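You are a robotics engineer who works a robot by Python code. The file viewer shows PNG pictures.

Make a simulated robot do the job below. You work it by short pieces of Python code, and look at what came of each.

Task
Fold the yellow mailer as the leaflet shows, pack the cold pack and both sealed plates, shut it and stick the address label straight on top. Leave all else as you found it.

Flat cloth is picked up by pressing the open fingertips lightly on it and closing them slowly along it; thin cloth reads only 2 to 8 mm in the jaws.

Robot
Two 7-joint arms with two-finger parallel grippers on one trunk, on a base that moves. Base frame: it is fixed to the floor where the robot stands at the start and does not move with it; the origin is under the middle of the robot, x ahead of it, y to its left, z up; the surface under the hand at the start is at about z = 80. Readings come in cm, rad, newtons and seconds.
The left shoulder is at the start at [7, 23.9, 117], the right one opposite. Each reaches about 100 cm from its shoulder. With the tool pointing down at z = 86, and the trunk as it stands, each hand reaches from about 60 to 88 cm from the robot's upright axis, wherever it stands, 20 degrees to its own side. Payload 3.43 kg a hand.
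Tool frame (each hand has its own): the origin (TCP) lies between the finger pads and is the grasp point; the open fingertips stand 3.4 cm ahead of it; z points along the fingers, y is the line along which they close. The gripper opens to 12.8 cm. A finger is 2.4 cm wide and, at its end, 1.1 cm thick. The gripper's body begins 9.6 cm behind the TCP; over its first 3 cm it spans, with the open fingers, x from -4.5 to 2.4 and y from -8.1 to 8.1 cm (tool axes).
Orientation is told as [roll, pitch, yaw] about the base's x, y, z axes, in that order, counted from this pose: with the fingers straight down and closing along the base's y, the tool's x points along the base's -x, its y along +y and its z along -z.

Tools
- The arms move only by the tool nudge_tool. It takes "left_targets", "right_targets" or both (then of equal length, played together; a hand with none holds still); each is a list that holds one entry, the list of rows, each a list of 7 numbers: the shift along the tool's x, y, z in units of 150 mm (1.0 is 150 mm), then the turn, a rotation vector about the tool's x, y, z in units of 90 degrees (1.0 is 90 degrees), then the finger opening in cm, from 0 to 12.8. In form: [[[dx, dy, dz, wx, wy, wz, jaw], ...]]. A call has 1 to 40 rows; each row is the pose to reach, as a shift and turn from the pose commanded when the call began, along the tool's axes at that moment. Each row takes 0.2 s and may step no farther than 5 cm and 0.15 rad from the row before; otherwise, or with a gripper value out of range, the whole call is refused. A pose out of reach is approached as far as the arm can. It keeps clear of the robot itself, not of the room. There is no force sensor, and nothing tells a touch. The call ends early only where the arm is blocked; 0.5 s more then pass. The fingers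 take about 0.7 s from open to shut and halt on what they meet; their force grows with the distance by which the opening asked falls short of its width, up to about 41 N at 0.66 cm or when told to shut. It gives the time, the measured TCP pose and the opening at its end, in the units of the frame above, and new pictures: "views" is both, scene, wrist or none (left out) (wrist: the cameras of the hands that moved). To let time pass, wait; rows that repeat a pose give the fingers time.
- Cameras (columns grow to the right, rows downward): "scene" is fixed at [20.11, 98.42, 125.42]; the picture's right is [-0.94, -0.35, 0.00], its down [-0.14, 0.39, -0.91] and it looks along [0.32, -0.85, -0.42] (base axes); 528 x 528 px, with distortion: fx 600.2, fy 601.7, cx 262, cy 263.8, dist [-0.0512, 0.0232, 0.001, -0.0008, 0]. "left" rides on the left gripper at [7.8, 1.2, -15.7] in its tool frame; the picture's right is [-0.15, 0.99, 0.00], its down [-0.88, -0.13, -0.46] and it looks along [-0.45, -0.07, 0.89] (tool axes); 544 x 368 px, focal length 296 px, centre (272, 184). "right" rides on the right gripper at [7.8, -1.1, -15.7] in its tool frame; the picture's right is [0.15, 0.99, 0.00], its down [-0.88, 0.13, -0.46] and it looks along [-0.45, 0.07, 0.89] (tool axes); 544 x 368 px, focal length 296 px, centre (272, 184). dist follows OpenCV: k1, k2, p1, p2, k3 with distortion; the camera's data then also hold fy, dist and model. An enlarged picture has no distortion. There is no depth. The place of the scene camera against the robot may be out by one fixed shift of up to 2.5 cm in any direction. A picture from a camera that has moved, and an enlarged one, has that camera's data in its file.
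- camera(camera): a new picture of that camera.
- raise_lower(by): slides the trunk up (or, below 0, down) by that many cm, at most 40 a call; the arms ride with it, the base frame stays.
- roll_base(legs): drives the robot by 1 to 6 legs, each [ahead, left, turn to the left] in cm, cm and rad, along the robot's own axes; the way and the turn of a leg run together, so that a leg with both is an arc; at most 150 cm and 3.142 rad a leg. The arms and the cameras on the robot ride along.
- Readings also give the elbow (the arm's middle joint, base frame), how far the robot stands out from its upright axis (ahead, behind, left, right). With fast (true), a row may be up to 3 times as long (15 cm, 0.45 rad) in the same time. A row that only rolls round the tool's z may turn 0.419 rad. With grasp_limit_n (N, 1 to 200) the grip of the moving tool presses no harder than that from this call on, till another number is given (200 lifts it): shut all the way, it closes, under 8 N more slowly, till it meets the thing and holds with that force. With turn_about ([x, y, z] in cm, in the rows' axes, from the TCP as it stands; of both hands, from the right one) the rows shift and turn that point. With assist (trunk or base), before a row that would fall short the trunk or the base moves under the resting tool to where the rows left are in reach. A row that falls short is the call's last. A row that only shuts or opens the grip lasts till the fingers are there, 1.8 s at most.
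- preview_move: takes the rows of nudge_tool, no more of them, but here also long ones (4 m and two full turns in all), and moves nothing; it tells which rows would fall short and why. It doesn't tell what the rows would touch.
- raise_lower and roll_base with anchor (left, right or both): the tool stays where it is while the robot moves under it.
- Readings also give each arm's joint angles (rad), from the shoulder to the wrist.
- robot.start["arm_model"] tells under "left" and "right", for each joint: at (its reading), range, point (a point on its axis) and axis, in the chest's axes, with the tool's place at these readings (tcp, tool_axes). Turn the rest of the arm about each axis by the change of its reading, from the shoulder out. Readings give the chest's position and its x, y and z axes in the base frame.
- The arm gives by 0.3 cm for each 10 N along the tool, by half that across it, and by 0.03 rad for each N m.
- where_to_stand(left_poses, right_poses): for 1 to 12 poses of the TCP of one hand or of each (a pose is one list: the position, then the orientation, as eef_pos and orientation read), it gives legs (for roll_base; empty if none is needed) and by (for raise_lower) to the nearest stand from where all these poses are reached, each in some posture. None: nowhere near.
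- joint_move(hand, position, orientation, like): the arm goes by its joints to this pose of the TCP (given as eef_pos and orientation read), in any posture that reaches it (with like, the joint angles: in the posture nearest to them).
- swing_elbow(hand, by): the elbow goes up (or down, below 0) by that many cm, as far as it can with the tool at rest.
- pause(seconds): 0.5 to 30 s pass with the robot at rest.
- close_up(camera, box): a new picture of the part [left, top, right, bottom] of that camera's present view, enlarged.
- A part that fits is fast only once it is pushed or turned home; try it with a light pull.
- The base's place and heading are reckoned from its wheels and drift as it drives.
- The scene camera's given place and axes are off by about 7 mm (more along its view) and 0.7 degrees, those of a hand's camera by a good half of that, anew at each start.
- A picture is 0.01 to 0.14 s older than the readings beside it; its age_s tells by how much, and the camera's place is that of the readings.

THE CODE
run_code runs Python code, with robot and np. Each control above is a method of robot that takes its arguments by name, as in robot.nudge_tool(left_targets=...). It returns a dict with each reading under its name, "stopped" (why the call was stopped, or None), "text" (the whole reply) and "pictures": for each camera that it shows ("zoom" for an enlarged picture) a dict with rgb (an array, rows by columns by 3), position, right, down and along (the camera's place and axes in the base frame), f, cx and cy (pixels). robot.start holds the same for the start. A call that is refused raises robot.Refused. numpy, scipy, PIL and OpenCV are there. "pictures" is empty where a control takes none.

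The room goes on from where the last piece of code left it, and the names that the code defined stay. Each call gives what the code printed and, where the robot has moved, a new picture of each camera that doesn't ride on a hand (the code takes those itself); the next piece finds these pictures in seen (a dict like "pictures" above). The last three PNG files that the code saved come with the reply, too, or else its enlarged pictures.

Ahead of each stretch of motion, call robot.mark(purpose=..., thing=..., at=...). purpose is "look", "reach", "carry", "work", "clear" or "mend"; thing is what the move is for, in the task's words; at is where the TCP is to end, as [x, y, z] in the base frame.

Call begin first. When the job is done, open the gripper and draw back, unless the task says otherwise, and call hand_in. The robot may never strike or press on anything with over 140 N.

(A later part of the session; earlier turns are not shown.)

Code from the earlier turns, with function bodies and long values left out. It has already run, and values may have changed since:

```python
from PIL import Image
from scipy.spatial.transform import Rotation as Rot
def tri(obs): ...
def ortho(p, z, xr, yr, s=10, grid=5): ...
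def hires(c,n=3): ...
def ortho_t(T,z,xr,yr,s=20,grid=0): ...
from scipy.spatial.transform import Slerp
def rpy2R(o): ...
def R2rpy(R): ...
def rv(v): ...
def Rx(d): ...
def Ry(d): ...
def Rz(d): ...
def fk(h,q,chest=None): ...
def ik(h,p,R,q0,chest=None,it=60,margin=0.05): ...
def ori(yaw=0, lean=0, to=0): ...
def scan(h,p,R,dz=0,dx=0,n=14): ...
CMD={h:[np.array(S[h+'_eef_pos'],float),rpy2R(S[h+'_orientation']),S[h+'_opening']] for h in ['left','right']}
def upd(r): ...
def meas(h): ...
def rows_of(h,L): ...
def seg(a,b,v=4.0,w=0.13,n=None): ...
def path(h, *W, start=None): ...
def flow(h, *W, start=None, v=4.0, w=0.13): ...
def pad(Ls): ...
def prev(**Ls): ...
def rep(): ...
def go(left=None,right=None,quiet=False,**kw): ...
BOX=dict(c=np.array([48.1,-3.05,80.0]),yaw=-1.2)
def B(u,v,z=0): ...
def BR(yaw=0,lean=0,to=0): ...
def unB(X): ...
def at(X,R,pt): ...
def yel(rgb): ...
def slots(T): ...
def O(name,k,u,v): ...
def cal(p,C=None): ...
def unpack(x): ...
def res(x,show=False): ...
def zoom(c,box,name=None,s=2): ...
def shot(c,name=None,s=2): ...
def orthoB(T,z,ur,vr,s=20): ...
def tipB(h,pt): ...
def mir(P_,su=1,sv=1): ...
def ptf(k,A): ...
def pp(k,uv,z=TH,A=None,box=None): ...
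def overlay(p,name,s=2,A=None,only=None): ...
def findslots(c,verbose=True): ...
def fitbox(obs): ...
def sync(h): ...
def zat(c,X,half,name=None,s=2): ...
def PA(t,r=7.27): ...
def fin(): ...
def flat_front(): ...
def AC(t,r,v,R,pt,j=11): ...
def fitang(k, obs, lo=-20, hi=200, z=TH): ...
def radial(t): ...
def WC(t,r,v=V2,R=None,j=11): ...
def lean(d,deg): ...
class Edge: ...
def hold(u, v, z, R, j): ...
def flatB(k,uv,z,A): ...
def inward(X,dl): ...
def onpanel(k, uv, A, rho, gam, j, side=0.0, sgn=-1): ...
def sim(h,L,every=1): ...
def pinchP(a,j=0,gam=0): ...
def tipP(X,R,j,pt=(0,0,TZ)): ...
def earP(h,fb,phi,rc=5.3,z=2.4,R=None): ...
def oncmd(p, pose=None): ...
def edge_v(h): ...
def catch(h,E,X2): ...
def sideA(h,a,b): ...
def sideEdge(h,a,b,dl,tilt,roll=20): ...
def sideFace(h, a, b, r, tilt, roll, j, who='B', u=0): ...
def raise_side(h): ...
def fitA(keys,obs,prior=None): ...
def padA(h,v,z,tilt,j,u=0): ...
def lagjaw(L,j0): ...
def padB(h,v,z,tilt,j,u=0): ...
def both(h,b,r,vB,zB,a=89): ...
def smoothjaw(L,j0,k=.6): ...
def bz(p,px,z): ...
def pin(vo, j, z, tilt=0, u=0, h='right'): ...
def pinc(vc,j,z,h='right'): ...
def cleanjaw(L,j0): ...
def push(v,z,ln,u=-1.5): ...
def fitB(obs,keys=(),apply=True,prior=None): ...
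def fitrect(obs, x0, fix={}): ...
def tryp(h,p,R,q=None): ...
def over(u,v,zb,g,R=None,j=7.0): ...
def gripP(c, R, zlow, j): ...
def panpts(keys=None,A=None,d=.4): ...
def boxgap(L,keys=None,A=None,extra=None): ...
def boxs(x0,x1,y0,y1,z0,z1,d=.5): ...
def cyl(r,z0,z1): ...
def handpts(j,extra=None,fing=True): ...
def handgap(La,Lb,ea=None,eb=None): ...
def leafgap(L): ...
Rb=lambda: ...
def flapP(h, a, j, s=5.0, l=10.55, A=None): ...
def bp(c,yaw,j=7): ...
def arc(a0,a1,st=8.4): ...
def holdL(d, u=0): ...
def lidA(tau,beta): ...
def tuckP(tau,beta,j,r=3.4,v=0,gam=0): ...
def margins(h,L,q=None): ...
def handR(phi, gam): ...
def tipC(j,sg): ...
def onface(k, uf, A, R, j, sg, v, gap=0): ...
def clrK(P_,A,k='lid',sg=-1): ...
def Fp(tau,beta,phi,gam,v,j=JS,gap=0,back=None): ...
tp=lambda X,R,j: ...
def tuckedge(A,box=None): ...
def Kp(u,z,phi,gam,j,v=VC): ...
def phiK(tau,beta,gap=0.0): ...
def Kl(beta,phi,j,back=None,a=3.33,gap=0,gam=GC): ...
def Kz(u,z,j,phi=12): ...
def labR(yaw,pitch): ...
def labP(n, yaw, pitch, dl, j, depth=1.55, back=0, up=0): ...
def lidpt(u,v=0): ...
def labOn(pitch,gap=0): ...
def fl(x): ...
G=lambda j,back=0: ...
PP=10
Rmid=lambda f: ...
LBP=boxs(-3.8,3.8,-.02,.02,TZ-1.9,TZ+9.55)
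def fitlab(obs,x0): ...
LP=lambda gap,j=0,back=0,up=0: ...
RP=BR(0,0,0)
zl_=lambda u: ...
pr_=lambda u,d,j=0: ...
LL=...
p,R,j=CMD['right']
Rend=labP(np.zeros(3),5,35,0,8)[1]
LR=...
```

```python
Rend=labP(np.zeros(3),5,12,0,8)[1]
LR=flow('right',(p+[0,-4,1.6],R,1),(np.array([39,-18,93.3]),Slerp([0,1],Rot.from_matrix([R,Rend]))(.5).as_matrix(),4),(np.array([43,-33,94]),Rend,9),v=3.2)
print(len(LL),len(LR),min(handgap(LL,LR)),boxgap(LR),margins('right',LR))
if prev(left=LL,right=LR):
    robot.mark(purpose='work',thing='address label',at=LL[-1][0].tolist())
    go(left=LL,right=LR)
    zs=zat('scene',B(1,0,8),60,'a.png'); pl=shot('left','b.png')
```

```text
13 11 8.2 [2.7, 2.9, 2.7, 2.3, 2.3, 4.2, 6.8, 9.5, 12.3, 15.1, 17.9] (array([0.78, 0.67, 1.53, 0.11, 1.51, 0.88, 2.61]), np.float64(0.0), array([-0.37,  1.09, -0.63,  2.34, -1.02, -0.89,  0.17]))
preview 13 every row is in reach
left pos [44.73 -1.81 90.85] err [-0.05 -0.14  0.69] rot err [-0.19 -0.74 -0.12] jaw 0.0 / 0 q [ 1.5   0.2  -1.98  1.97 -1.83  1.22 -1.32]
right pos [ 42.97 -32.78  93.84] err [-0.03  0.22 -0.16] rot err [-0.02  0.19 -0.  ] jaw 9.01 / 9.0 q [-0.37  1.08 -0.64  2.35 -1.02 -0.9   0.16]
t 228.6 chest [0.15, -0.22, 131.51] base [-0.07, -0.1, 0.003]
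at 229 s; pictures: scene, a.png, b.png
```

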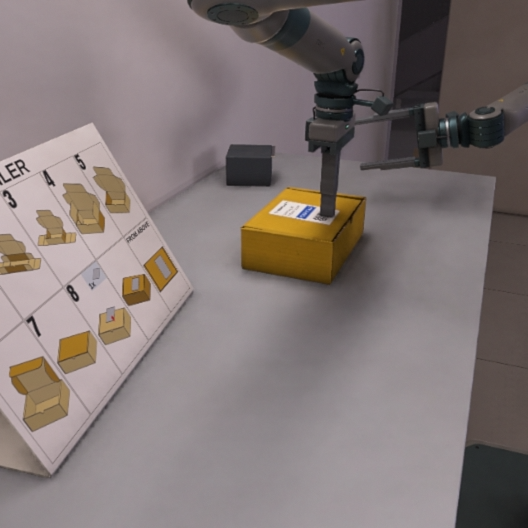

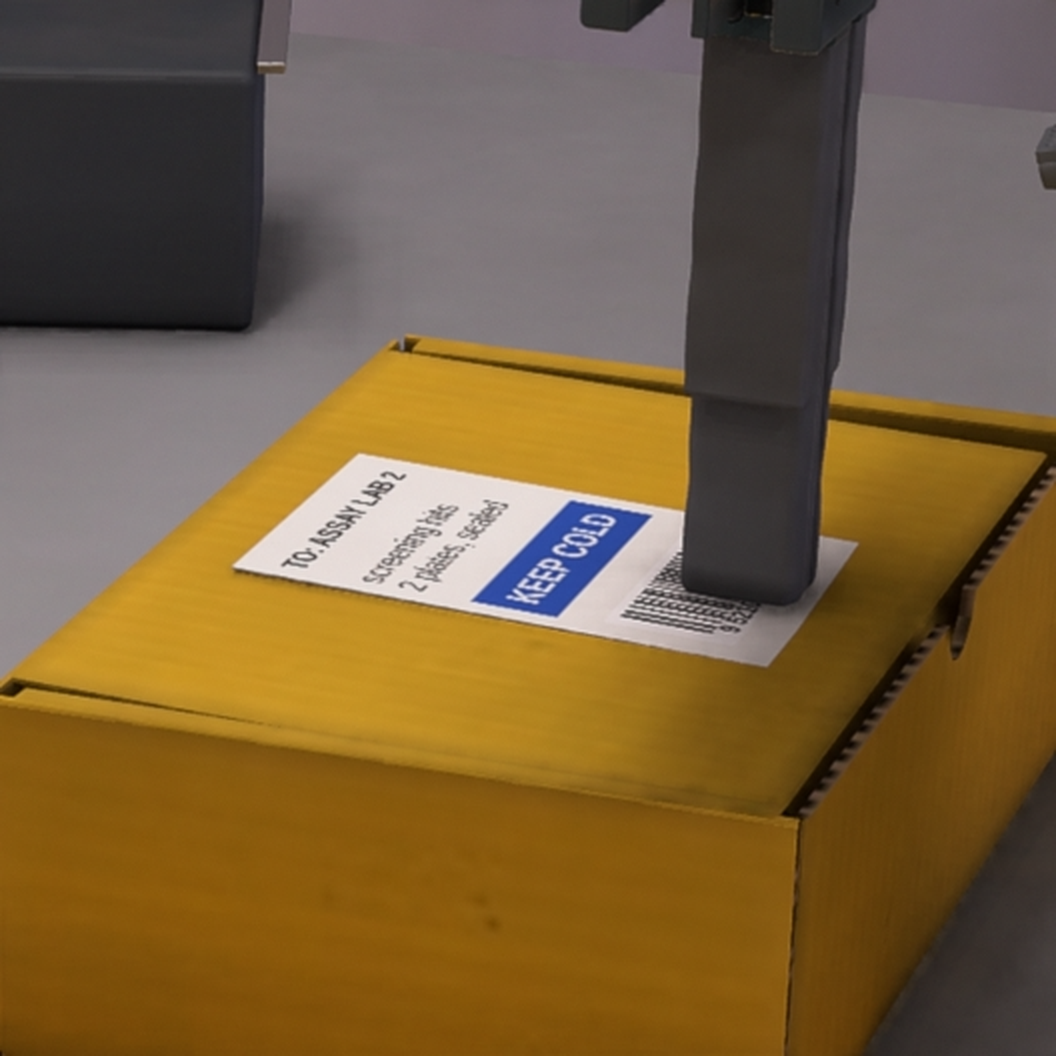

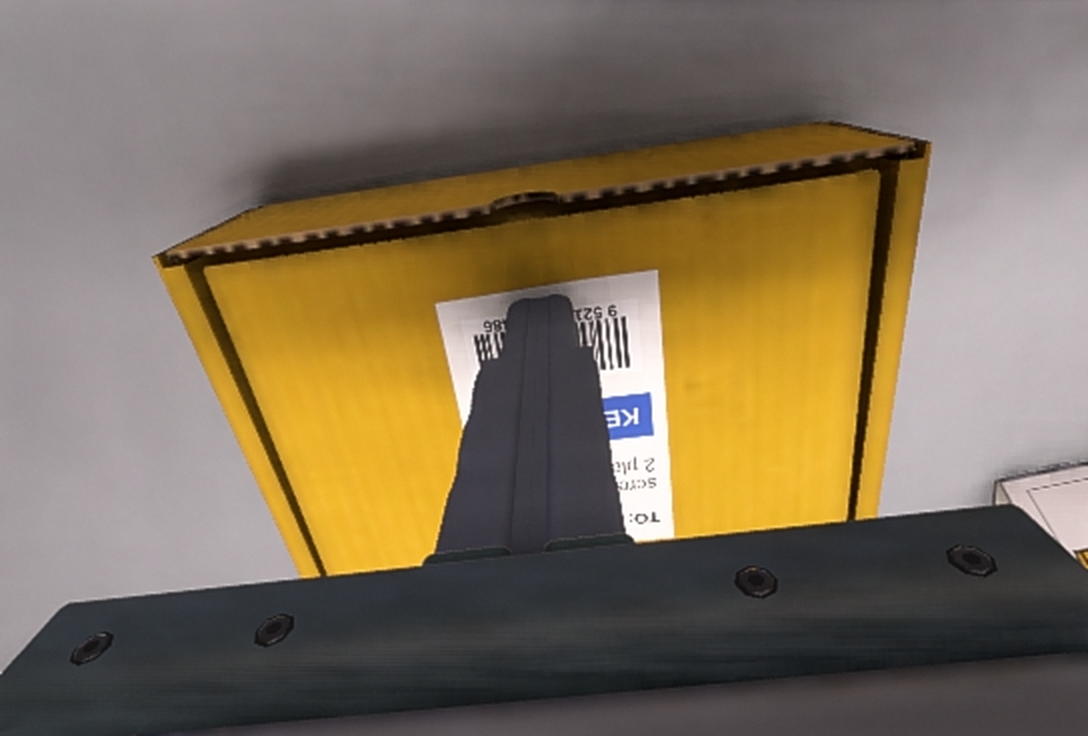

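```python
def labpx(p):
    g=p['rgb'].astype(float); m=(g[...,2]>0.6*g[...,0])&(g.mean(-1)>140); return m
zA=zat('scene',B(1,0,8),60)
go(left=[pr_(-3.7,-.2),pr_(-3.65,-.03),pr_(-3.4,-.02),pr_(-3.1,-.02)])
zB=zat('scene',B(1,0,8),60,'a.png')
d=np.clip(np.abs(zA['rgb'].astype(int)-zB['rgb'].astype(int))*3,0,255).astype(np.uint8); Image.fromarray(d).resize((1056,1056)).save('b.png')
```

```text
left pos [45.27 -1.7  90.76] err [-0.11 -0.02 -0.  ] rot err [-0.17 -0.05 -0.29] jaw 0.0 / 0 q [ 1.5   0.2  -1.98  1.96 -1.81  1.21 -1.35]
right pos [ 43.06 -32.88  93.89] err [ 0.06  0.12 -0.11] rot err [-0.02  0.19 -0.  ] jaw 9.01 / 9.0 q [-0.37  1.08 -0.64  2.35 -1.02 -0.9   0.15]
t 229.7 chest [0.23, -0.18, 131.47] base [-0.08, -0.1, 0.003]
at 230 s; pictures: scene, a.png, b.png
```

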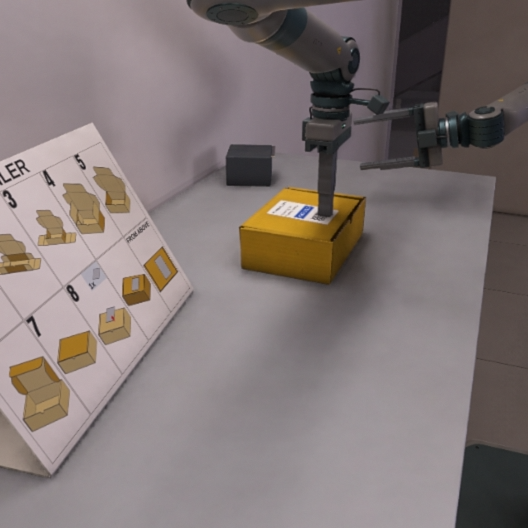

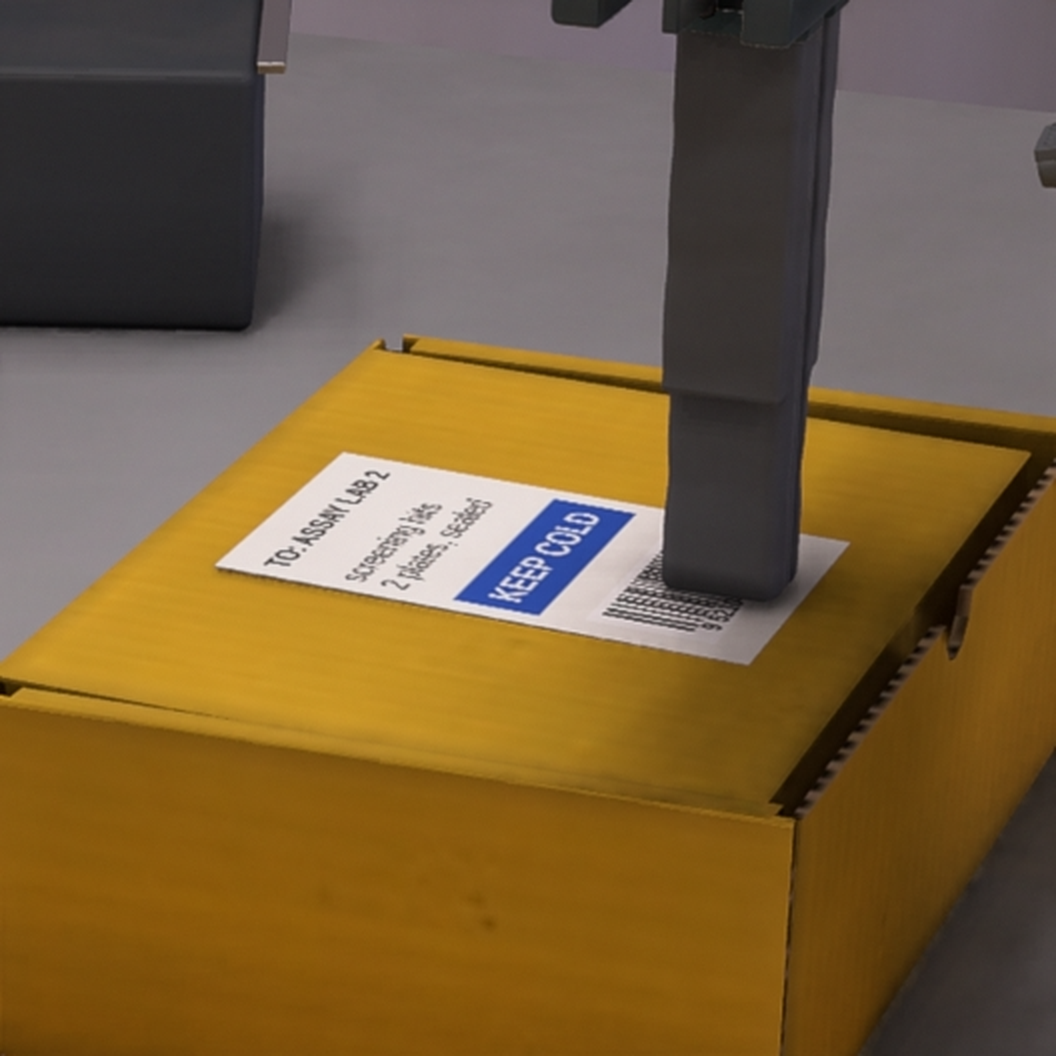

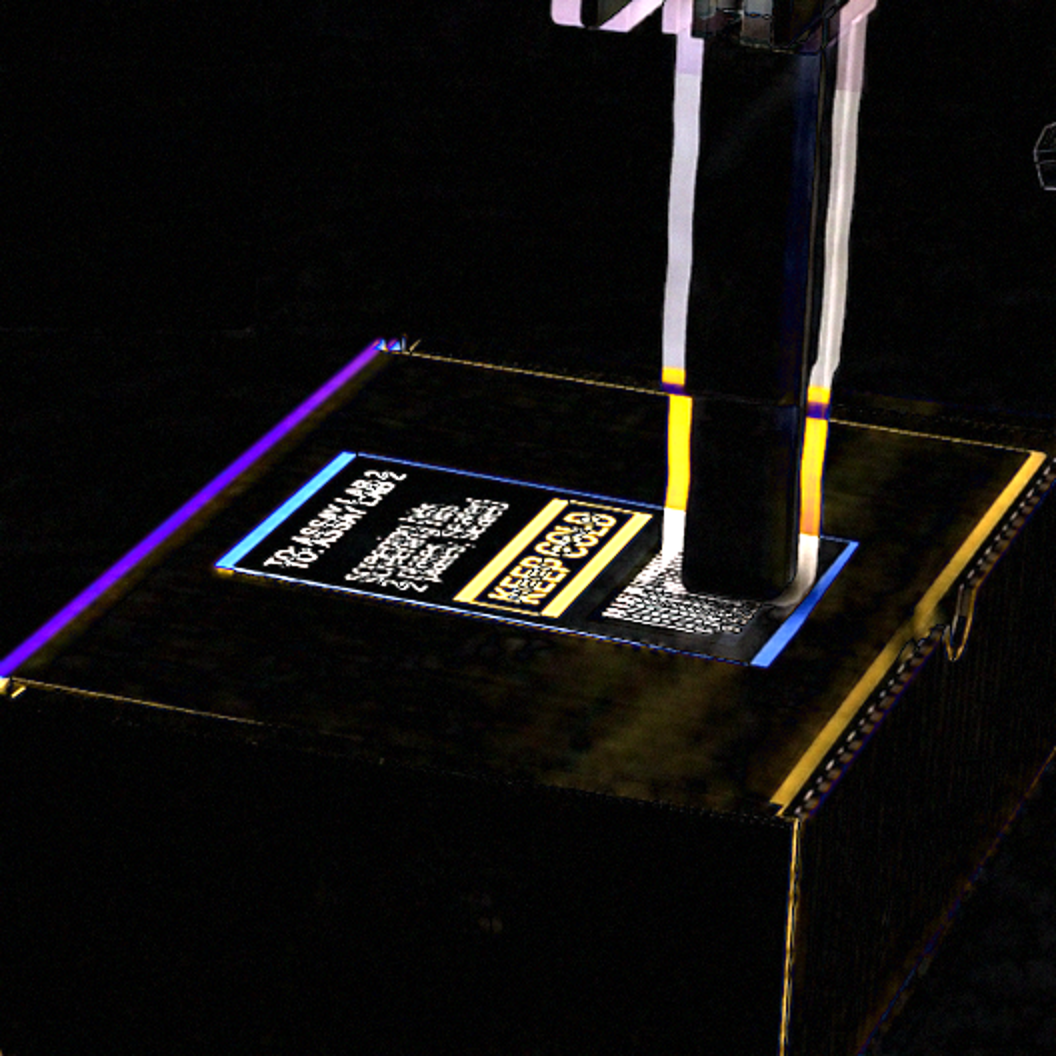

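```python
robot.mark(purpose='mend',thing='lid of the mailer',at=pr_(-4.5,0)[0].tolist())
go(left=[pr_(-3.5,-.08),pr_(-3.95,-.08),pr_(-4.25,-.03),pr_(-4.5,-.02)])
zC=zat('scene',B(1,0,8),60,'a.png')
d=np.clip(np.abs(zA['rgb'].astype(int)-zC['rgb'].astype(int))*3,0,255).astype(np.uint8); Image.fromarray(d).resize((1056,1056)).save('b.png')
pl=shot('left','c.png')
```

```text
left pos [44.2  -1.58 90.93] err [0.22 0.08 0.22] rot err [-0.12 -0.51 -0.12] jaw 0.0 / 0 q [ 1.49  0.2  -1.98  2.   -1.84  1.22 -1.3 ]
right pos [ 43.08 -32.86  93.89] err [ 0.08  0.14 -0.11] rot err [-0.02  0.19 -0.  ] jaw 9.01 / 9.0 q [-0.37  1.08 -0.64  2.35 -1.02 -0.9   0.16]
t 230.9 chest [0.36, -0.27, 131.41] base [-0.06, -0.1, 0.003]
at 231 s; pictures: scene, a.png, b.png, c.png
```

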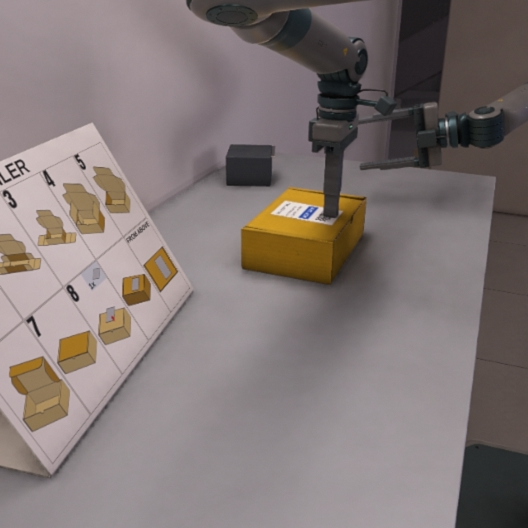

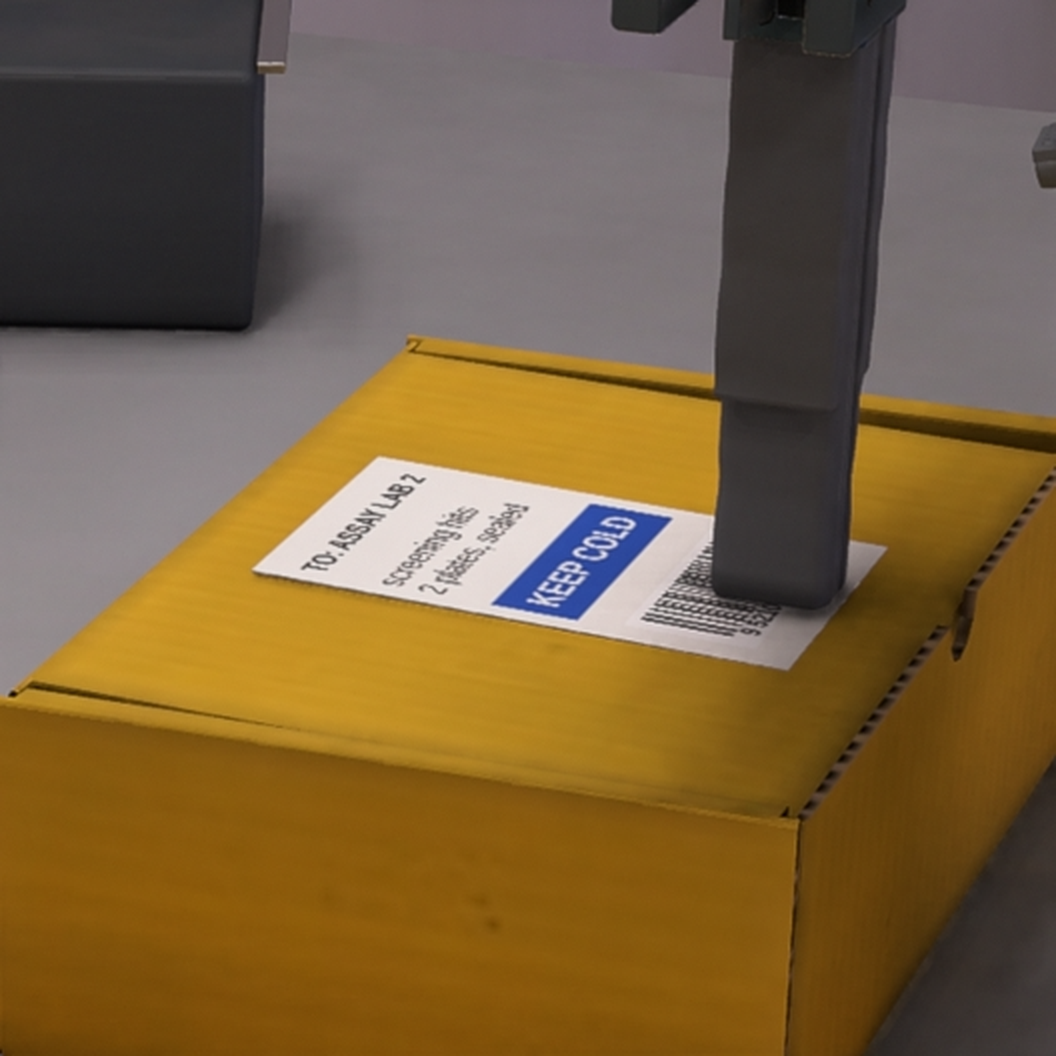

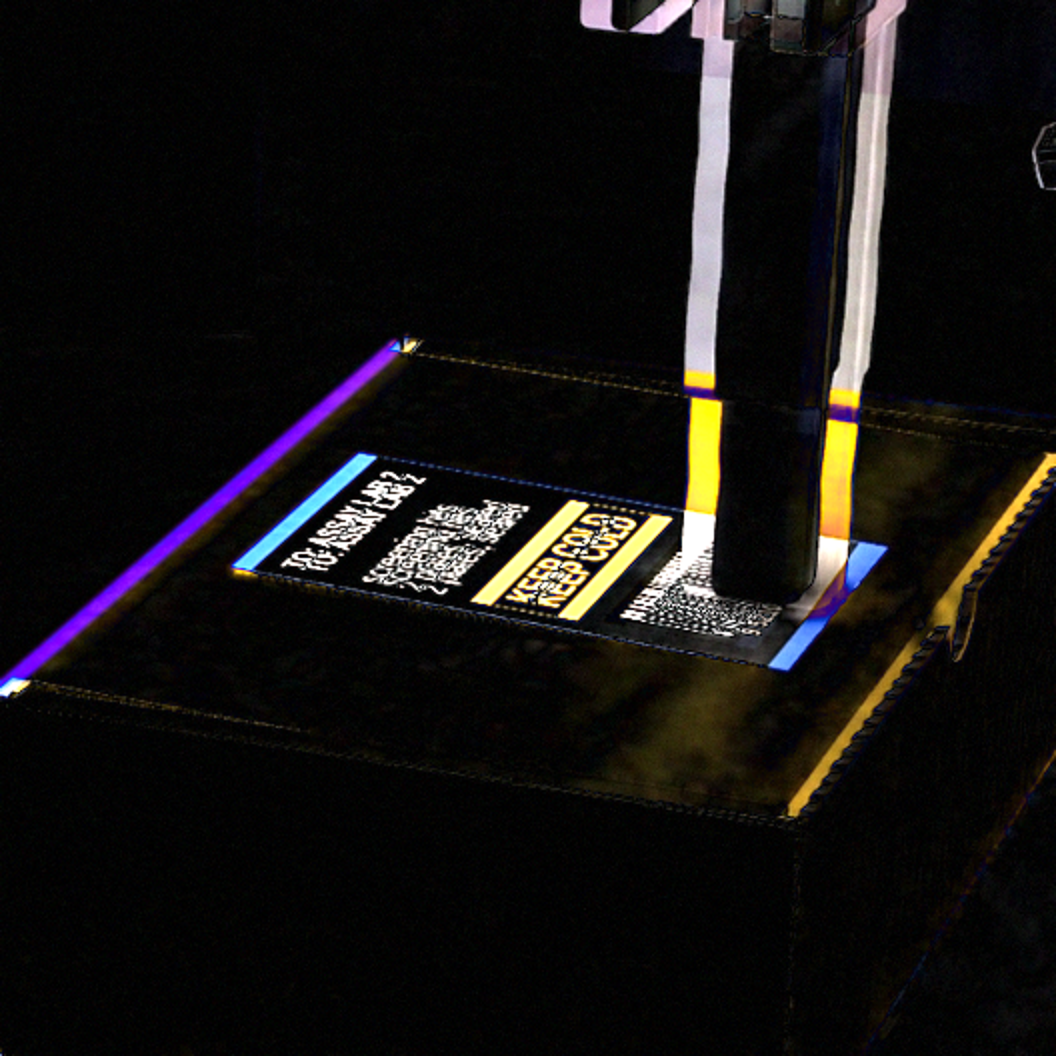

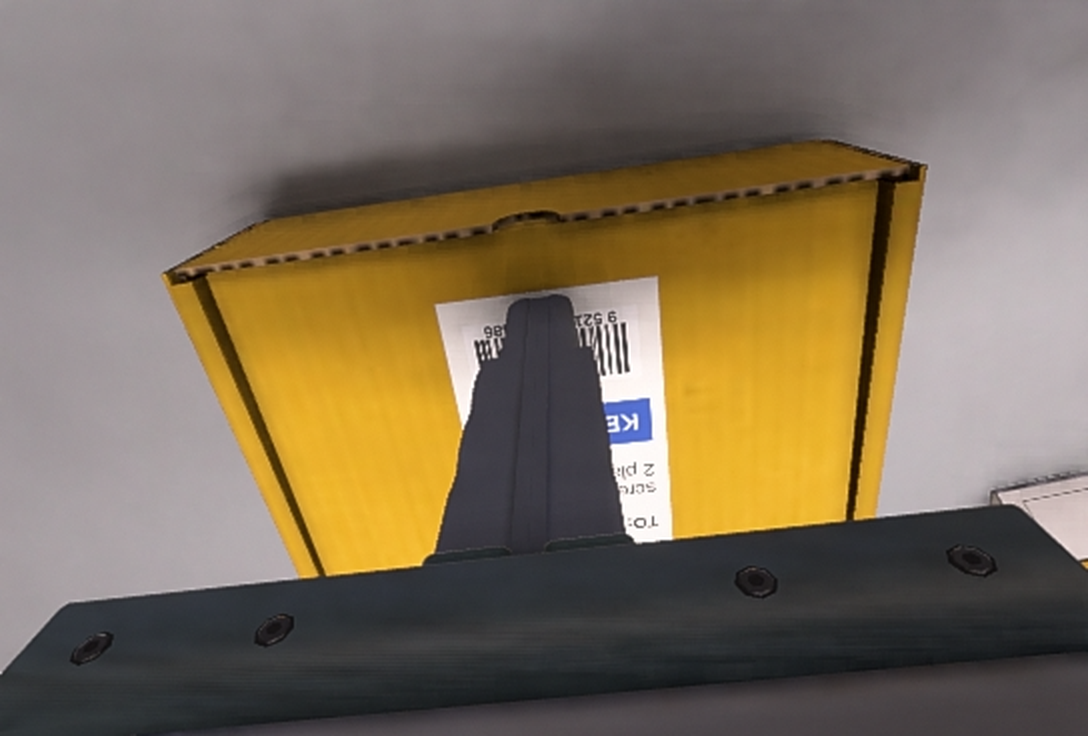

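```python
rep()
print(pr_(-4.45,.6)[0], pr_(-4.3,3)[0])
L1=[pr_(-4.5,.6),pr_(-4.45,2.5)]
L2=flow('left',([44,2,98],RP,4),([44.5,18,103],RP,9),start=L1[-1],v=3.5)
for x in L1+L2: print(np.round(x[0],1),round(x[2],1))
prev(left=L1+L2)
zat('scene',B(1,0,8),90,'a.png')
```

```text
left pos [44.2  -1.58 90.93] err [0.22 0.08 0.22] rot err [-0.12 -0.51 -0.12] jaw 0.0 / 0 q [ 1.49  0.2  -1.98  2.   -1.84  1.22 -1.3 ]
right pos [ 43.08 -32.86  93.89] err [ 0.08  0.14 -0.11] rot err [-0.02  0.19 -0.  ] jaw 9.01 / 9.0 q [-0.37  1.08 -0.64  2.35 -1.02 -0.9   0.16]
t 230.9 chest [0.36, -0.27, 131.41] base [-0.06, -0.1, 0.003]
[44.03 -1.66 91.33] [44.18 -1.66 93.74]
[44.  -1.7 91.3] 0
[44.  -1.7 93.2] 0
[44.   0.2 96.2] 2.2
[44.   2.4 98.2] 4.1
[44.   4.9 99.7] 5.1
[ 44.1   7.7 101. ] 6.1
[ 44.2  10.8 102. ] 7.1
[ 44.3  14.2 102.7] 8.0
[ 44.5  18.  103. ] 9.0
preview 9 every row is in reach
at 231 s; pictures: scene, a.png
```

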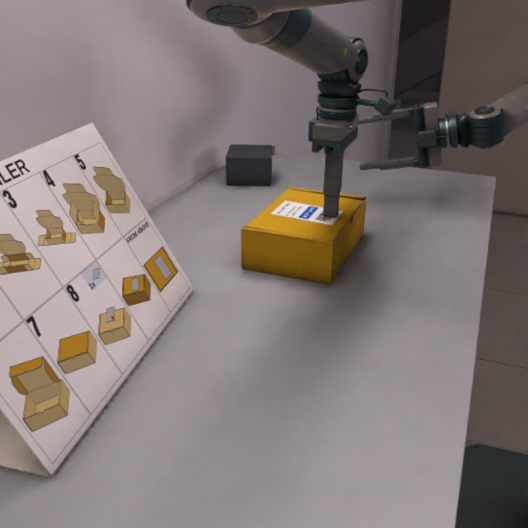

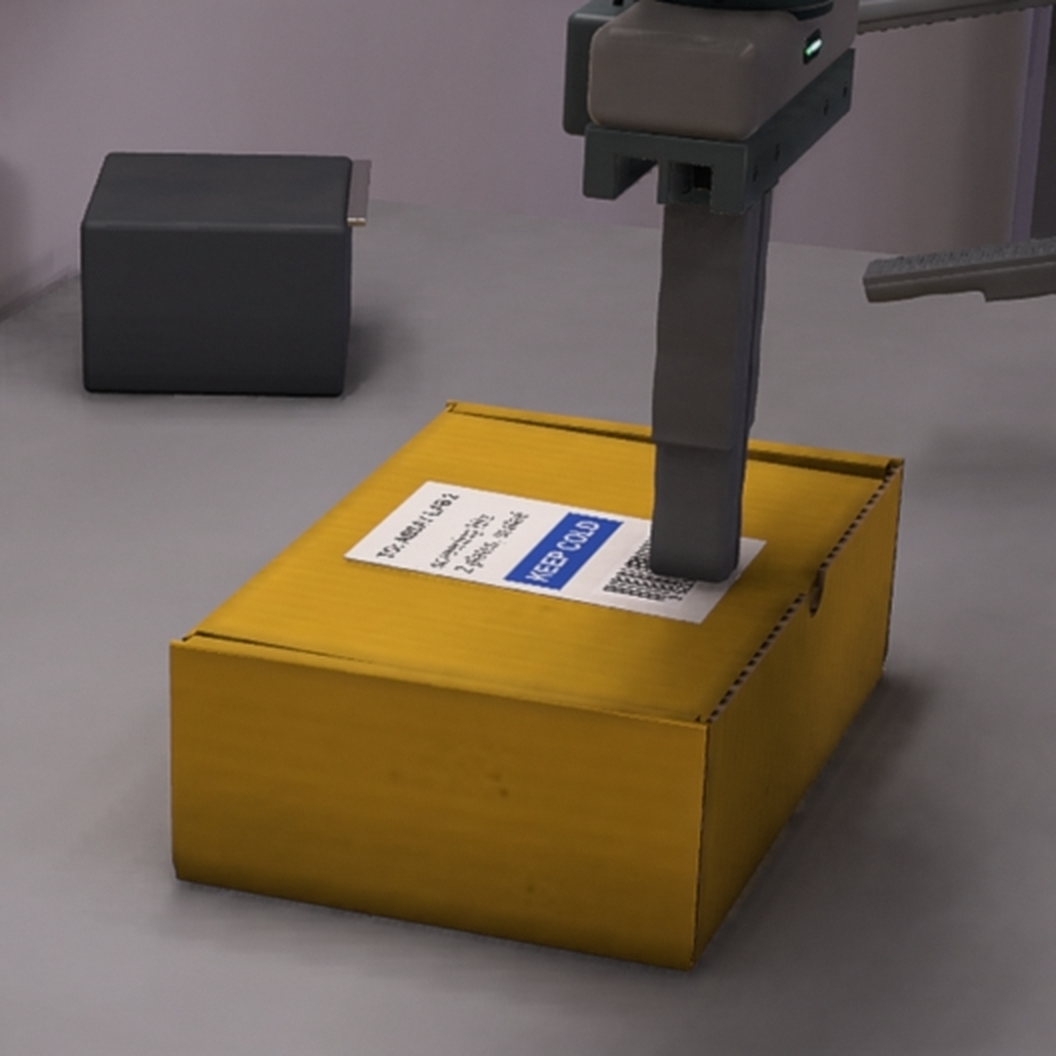

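```python
robot.mark(purpose='clear',thing='address label',at=[44.5,18,103])
go(left=L1+L2)
zat('scene',B(1,0,6),75,'a.png')
shot('left','b.png'); shot('right','c.png')
```

```text
left pos [ 44.41  18.22 102.85] err [-0.09  0.22 -0.15] rot err [-0.06 -0.29 -0.12] jaw 8.99 / 9.0 q [ 1.76  0.74 -1.94  2.31 -1.64  1.3  -1.6 ]
right pos [ 43.09 -32.83  93.89] err [ 0.09  0.17 -0.11] rot err [-0.02  0.19 -0.  ] jaw 9.01 / 9.0 q [-0.37  1.09 -0.64  2.37 -1.01 -0.91  0.15]
t 234.0 chest [0.21, -0.11, 130.85] base [-0.07, -0.1, 0.003]
at 234 s; pictures: scene, a.png, b.png, c.png
```

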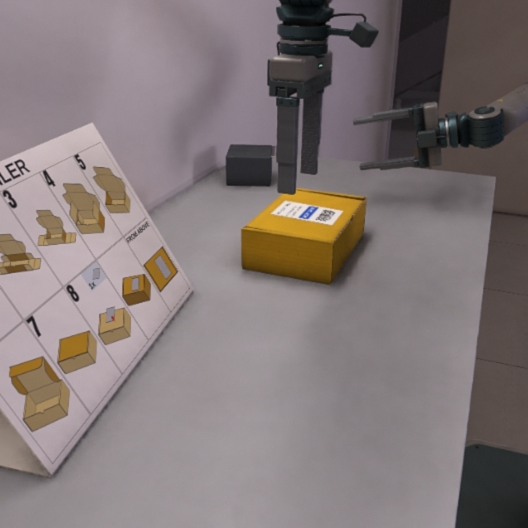

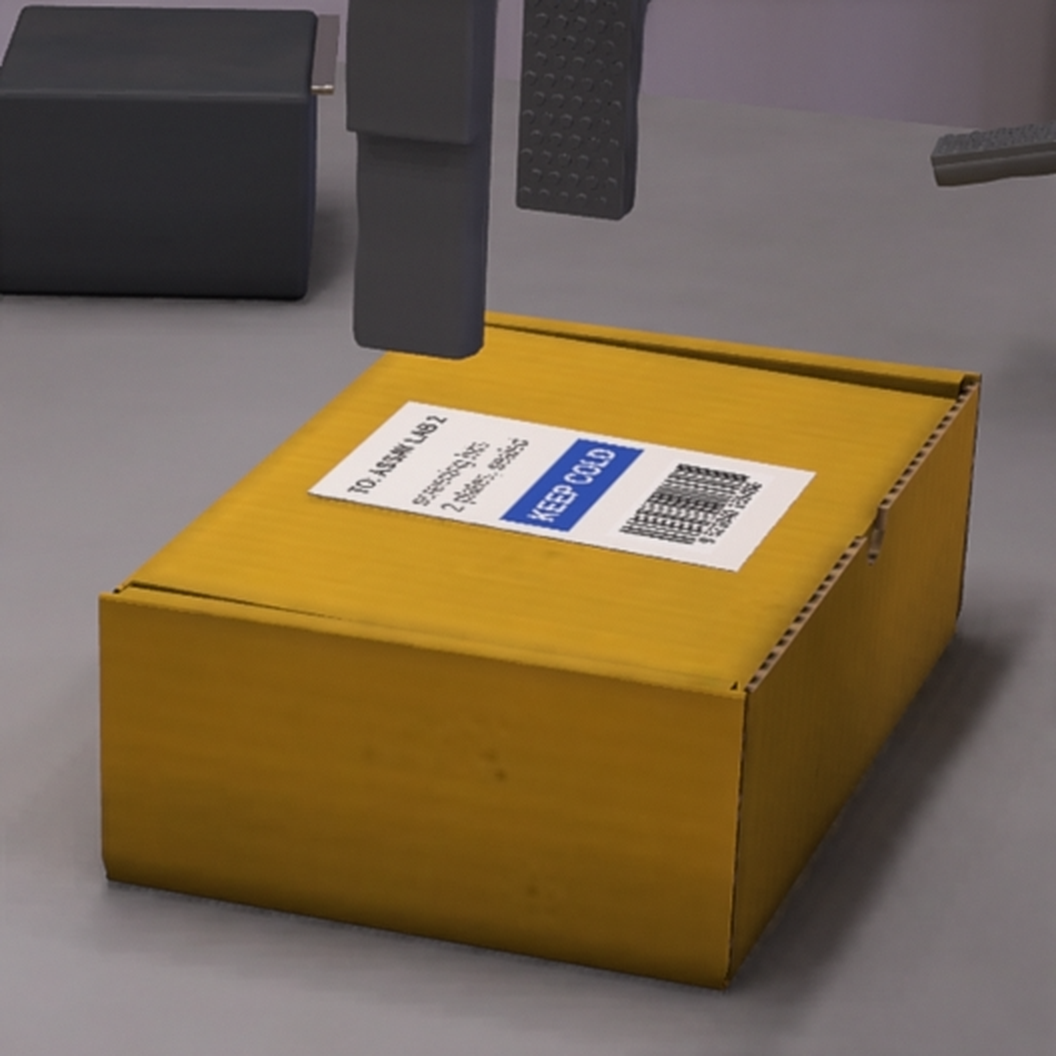

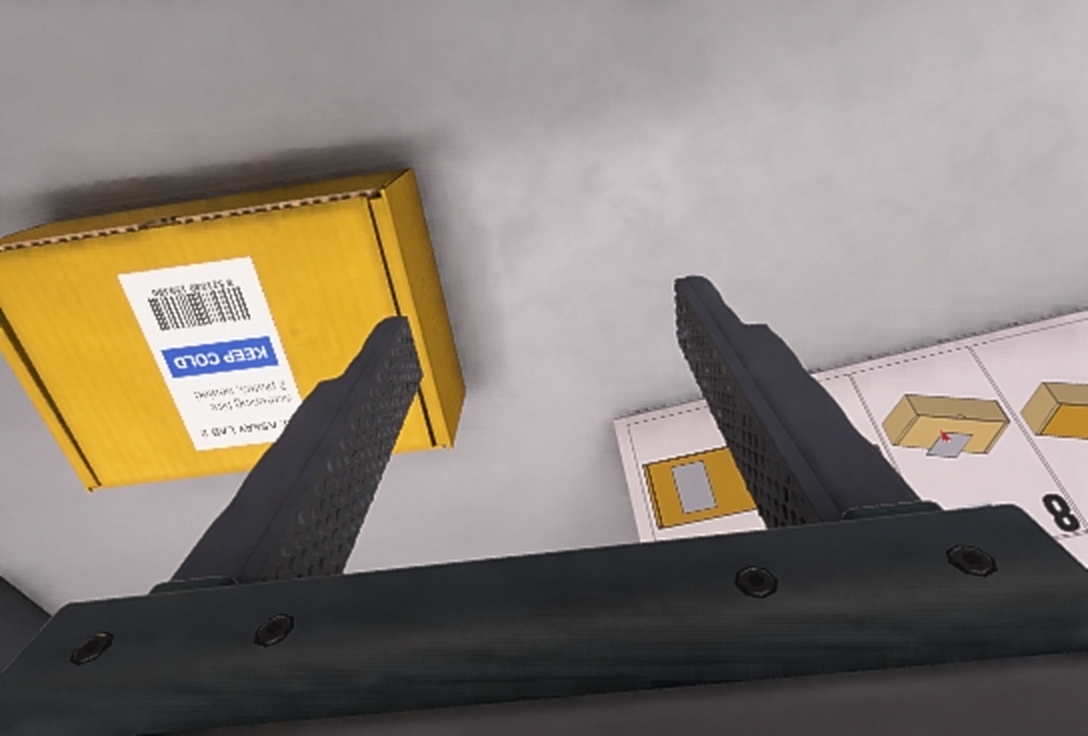

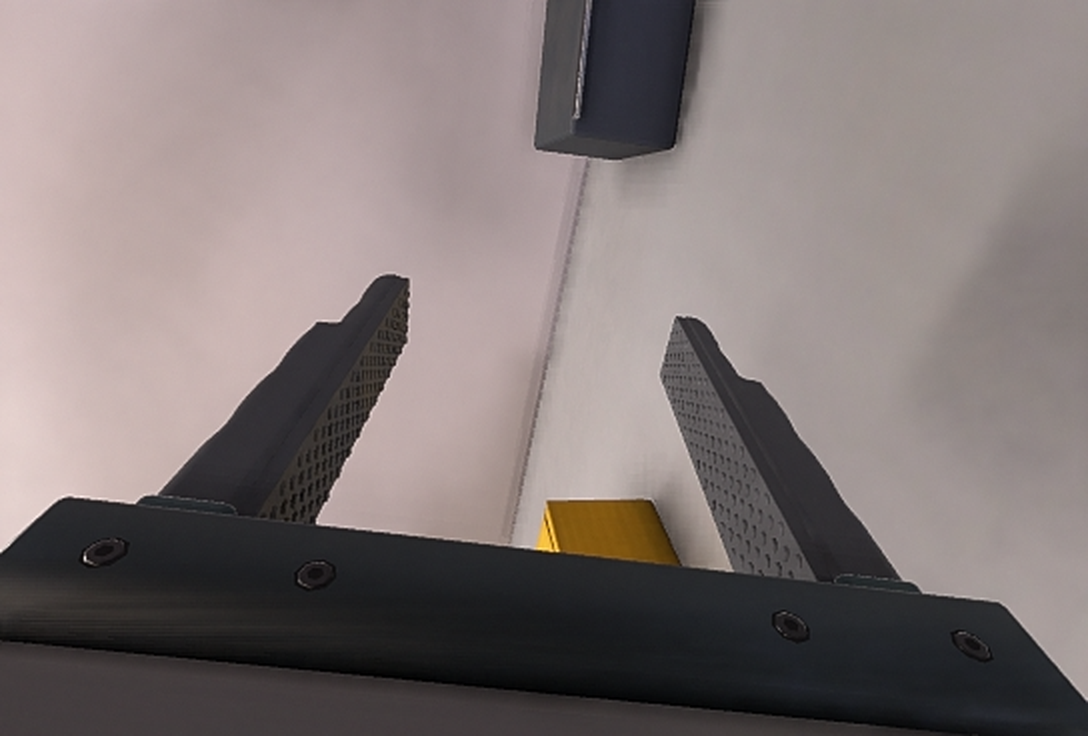

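```python
zat('scene',B(0,0,8),44,'a.png')
zoom('left',[0,70,240,260],'b.png')
zoom('scene',[20,230,200,410],'c.png')
```

```text
at 234 s; pictures: a.png, b.png, c.png
```

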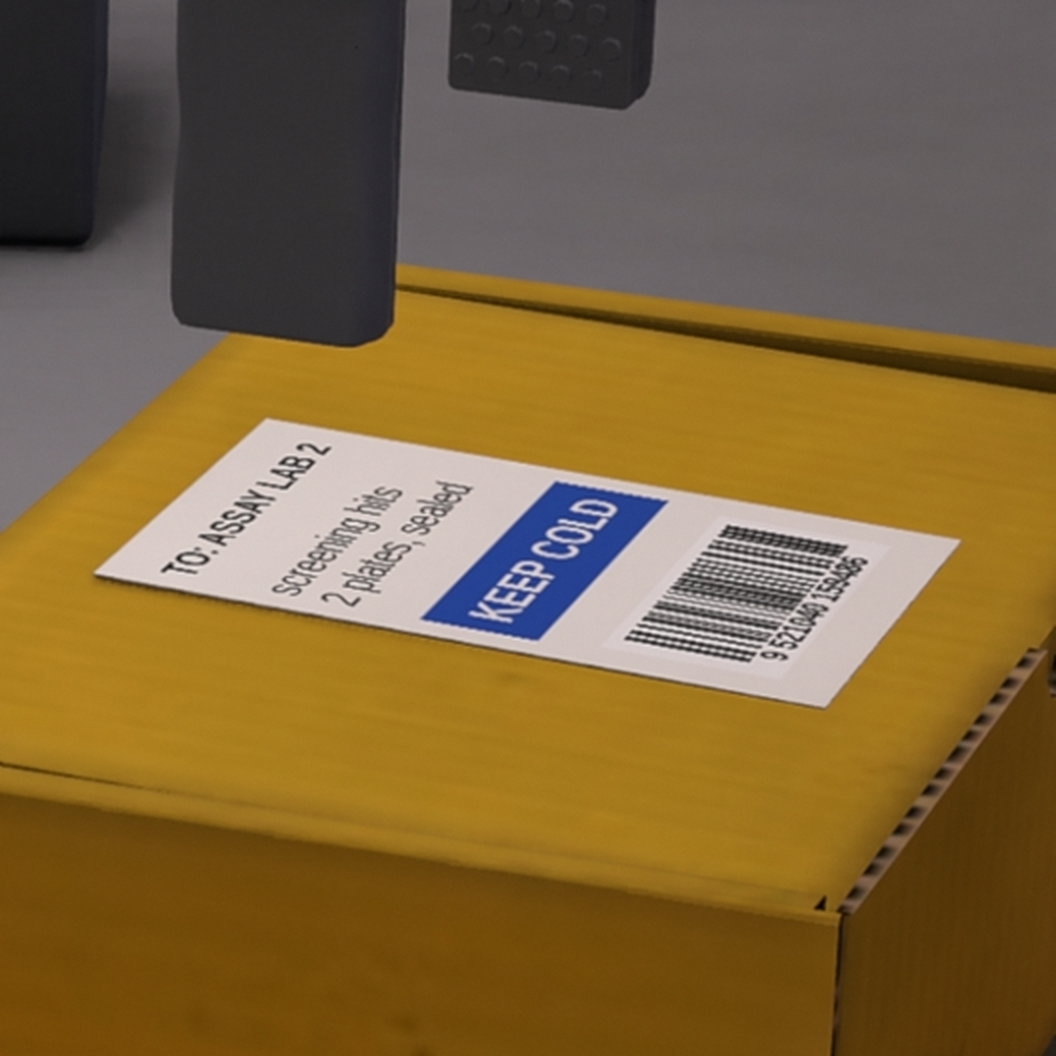

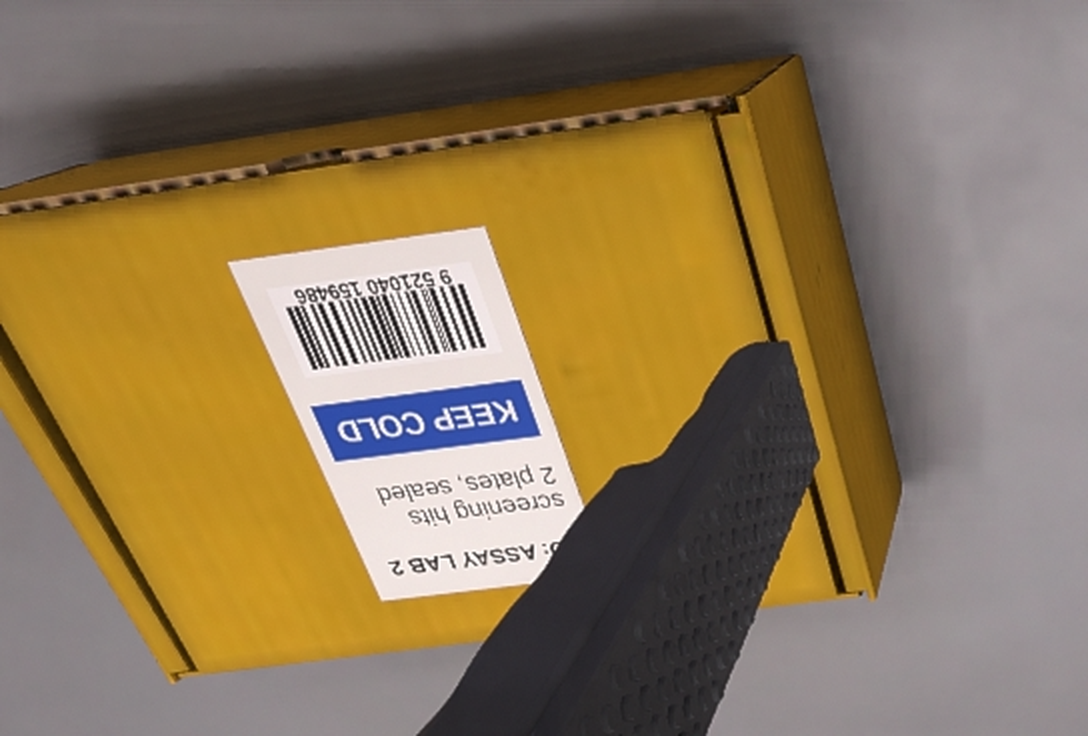

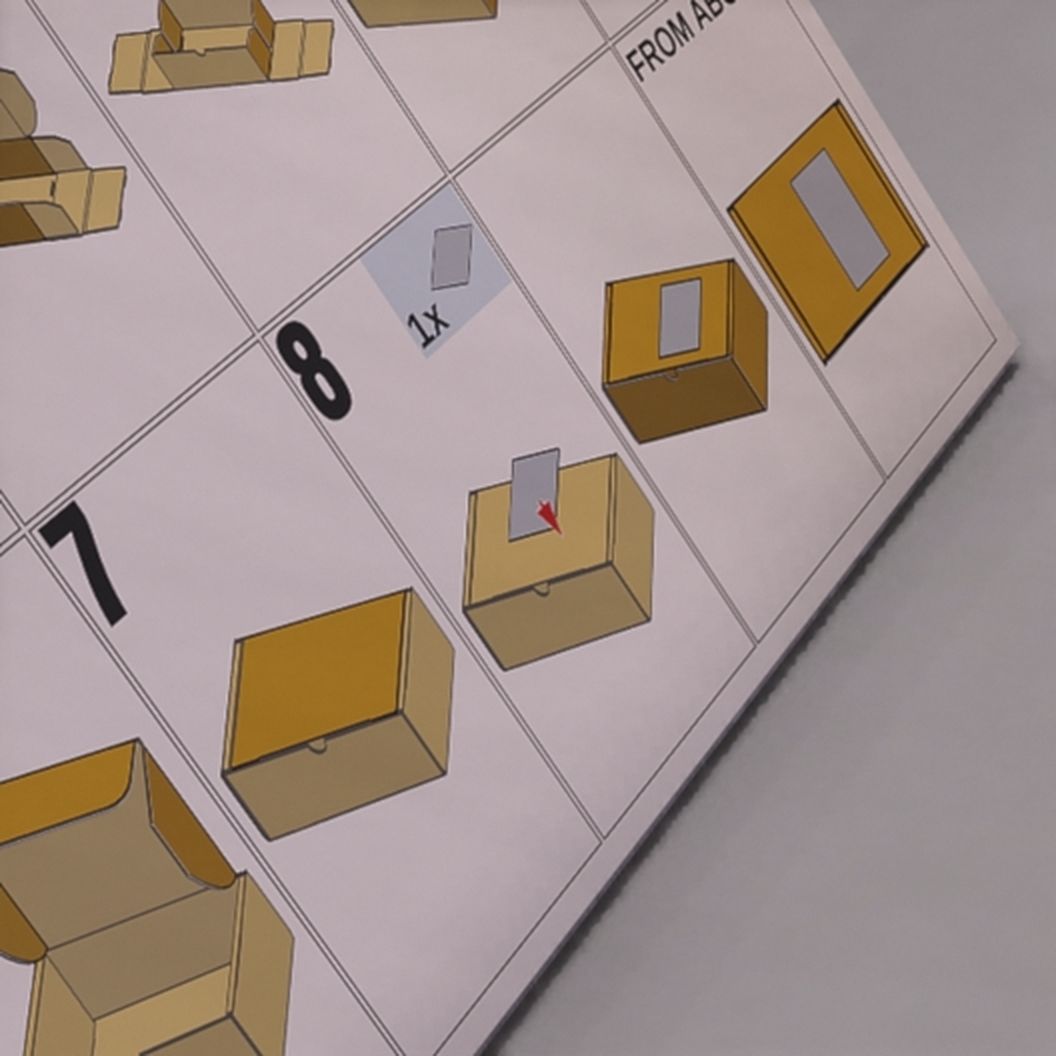

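Request:
hand_in()

```text
Handed in.
```

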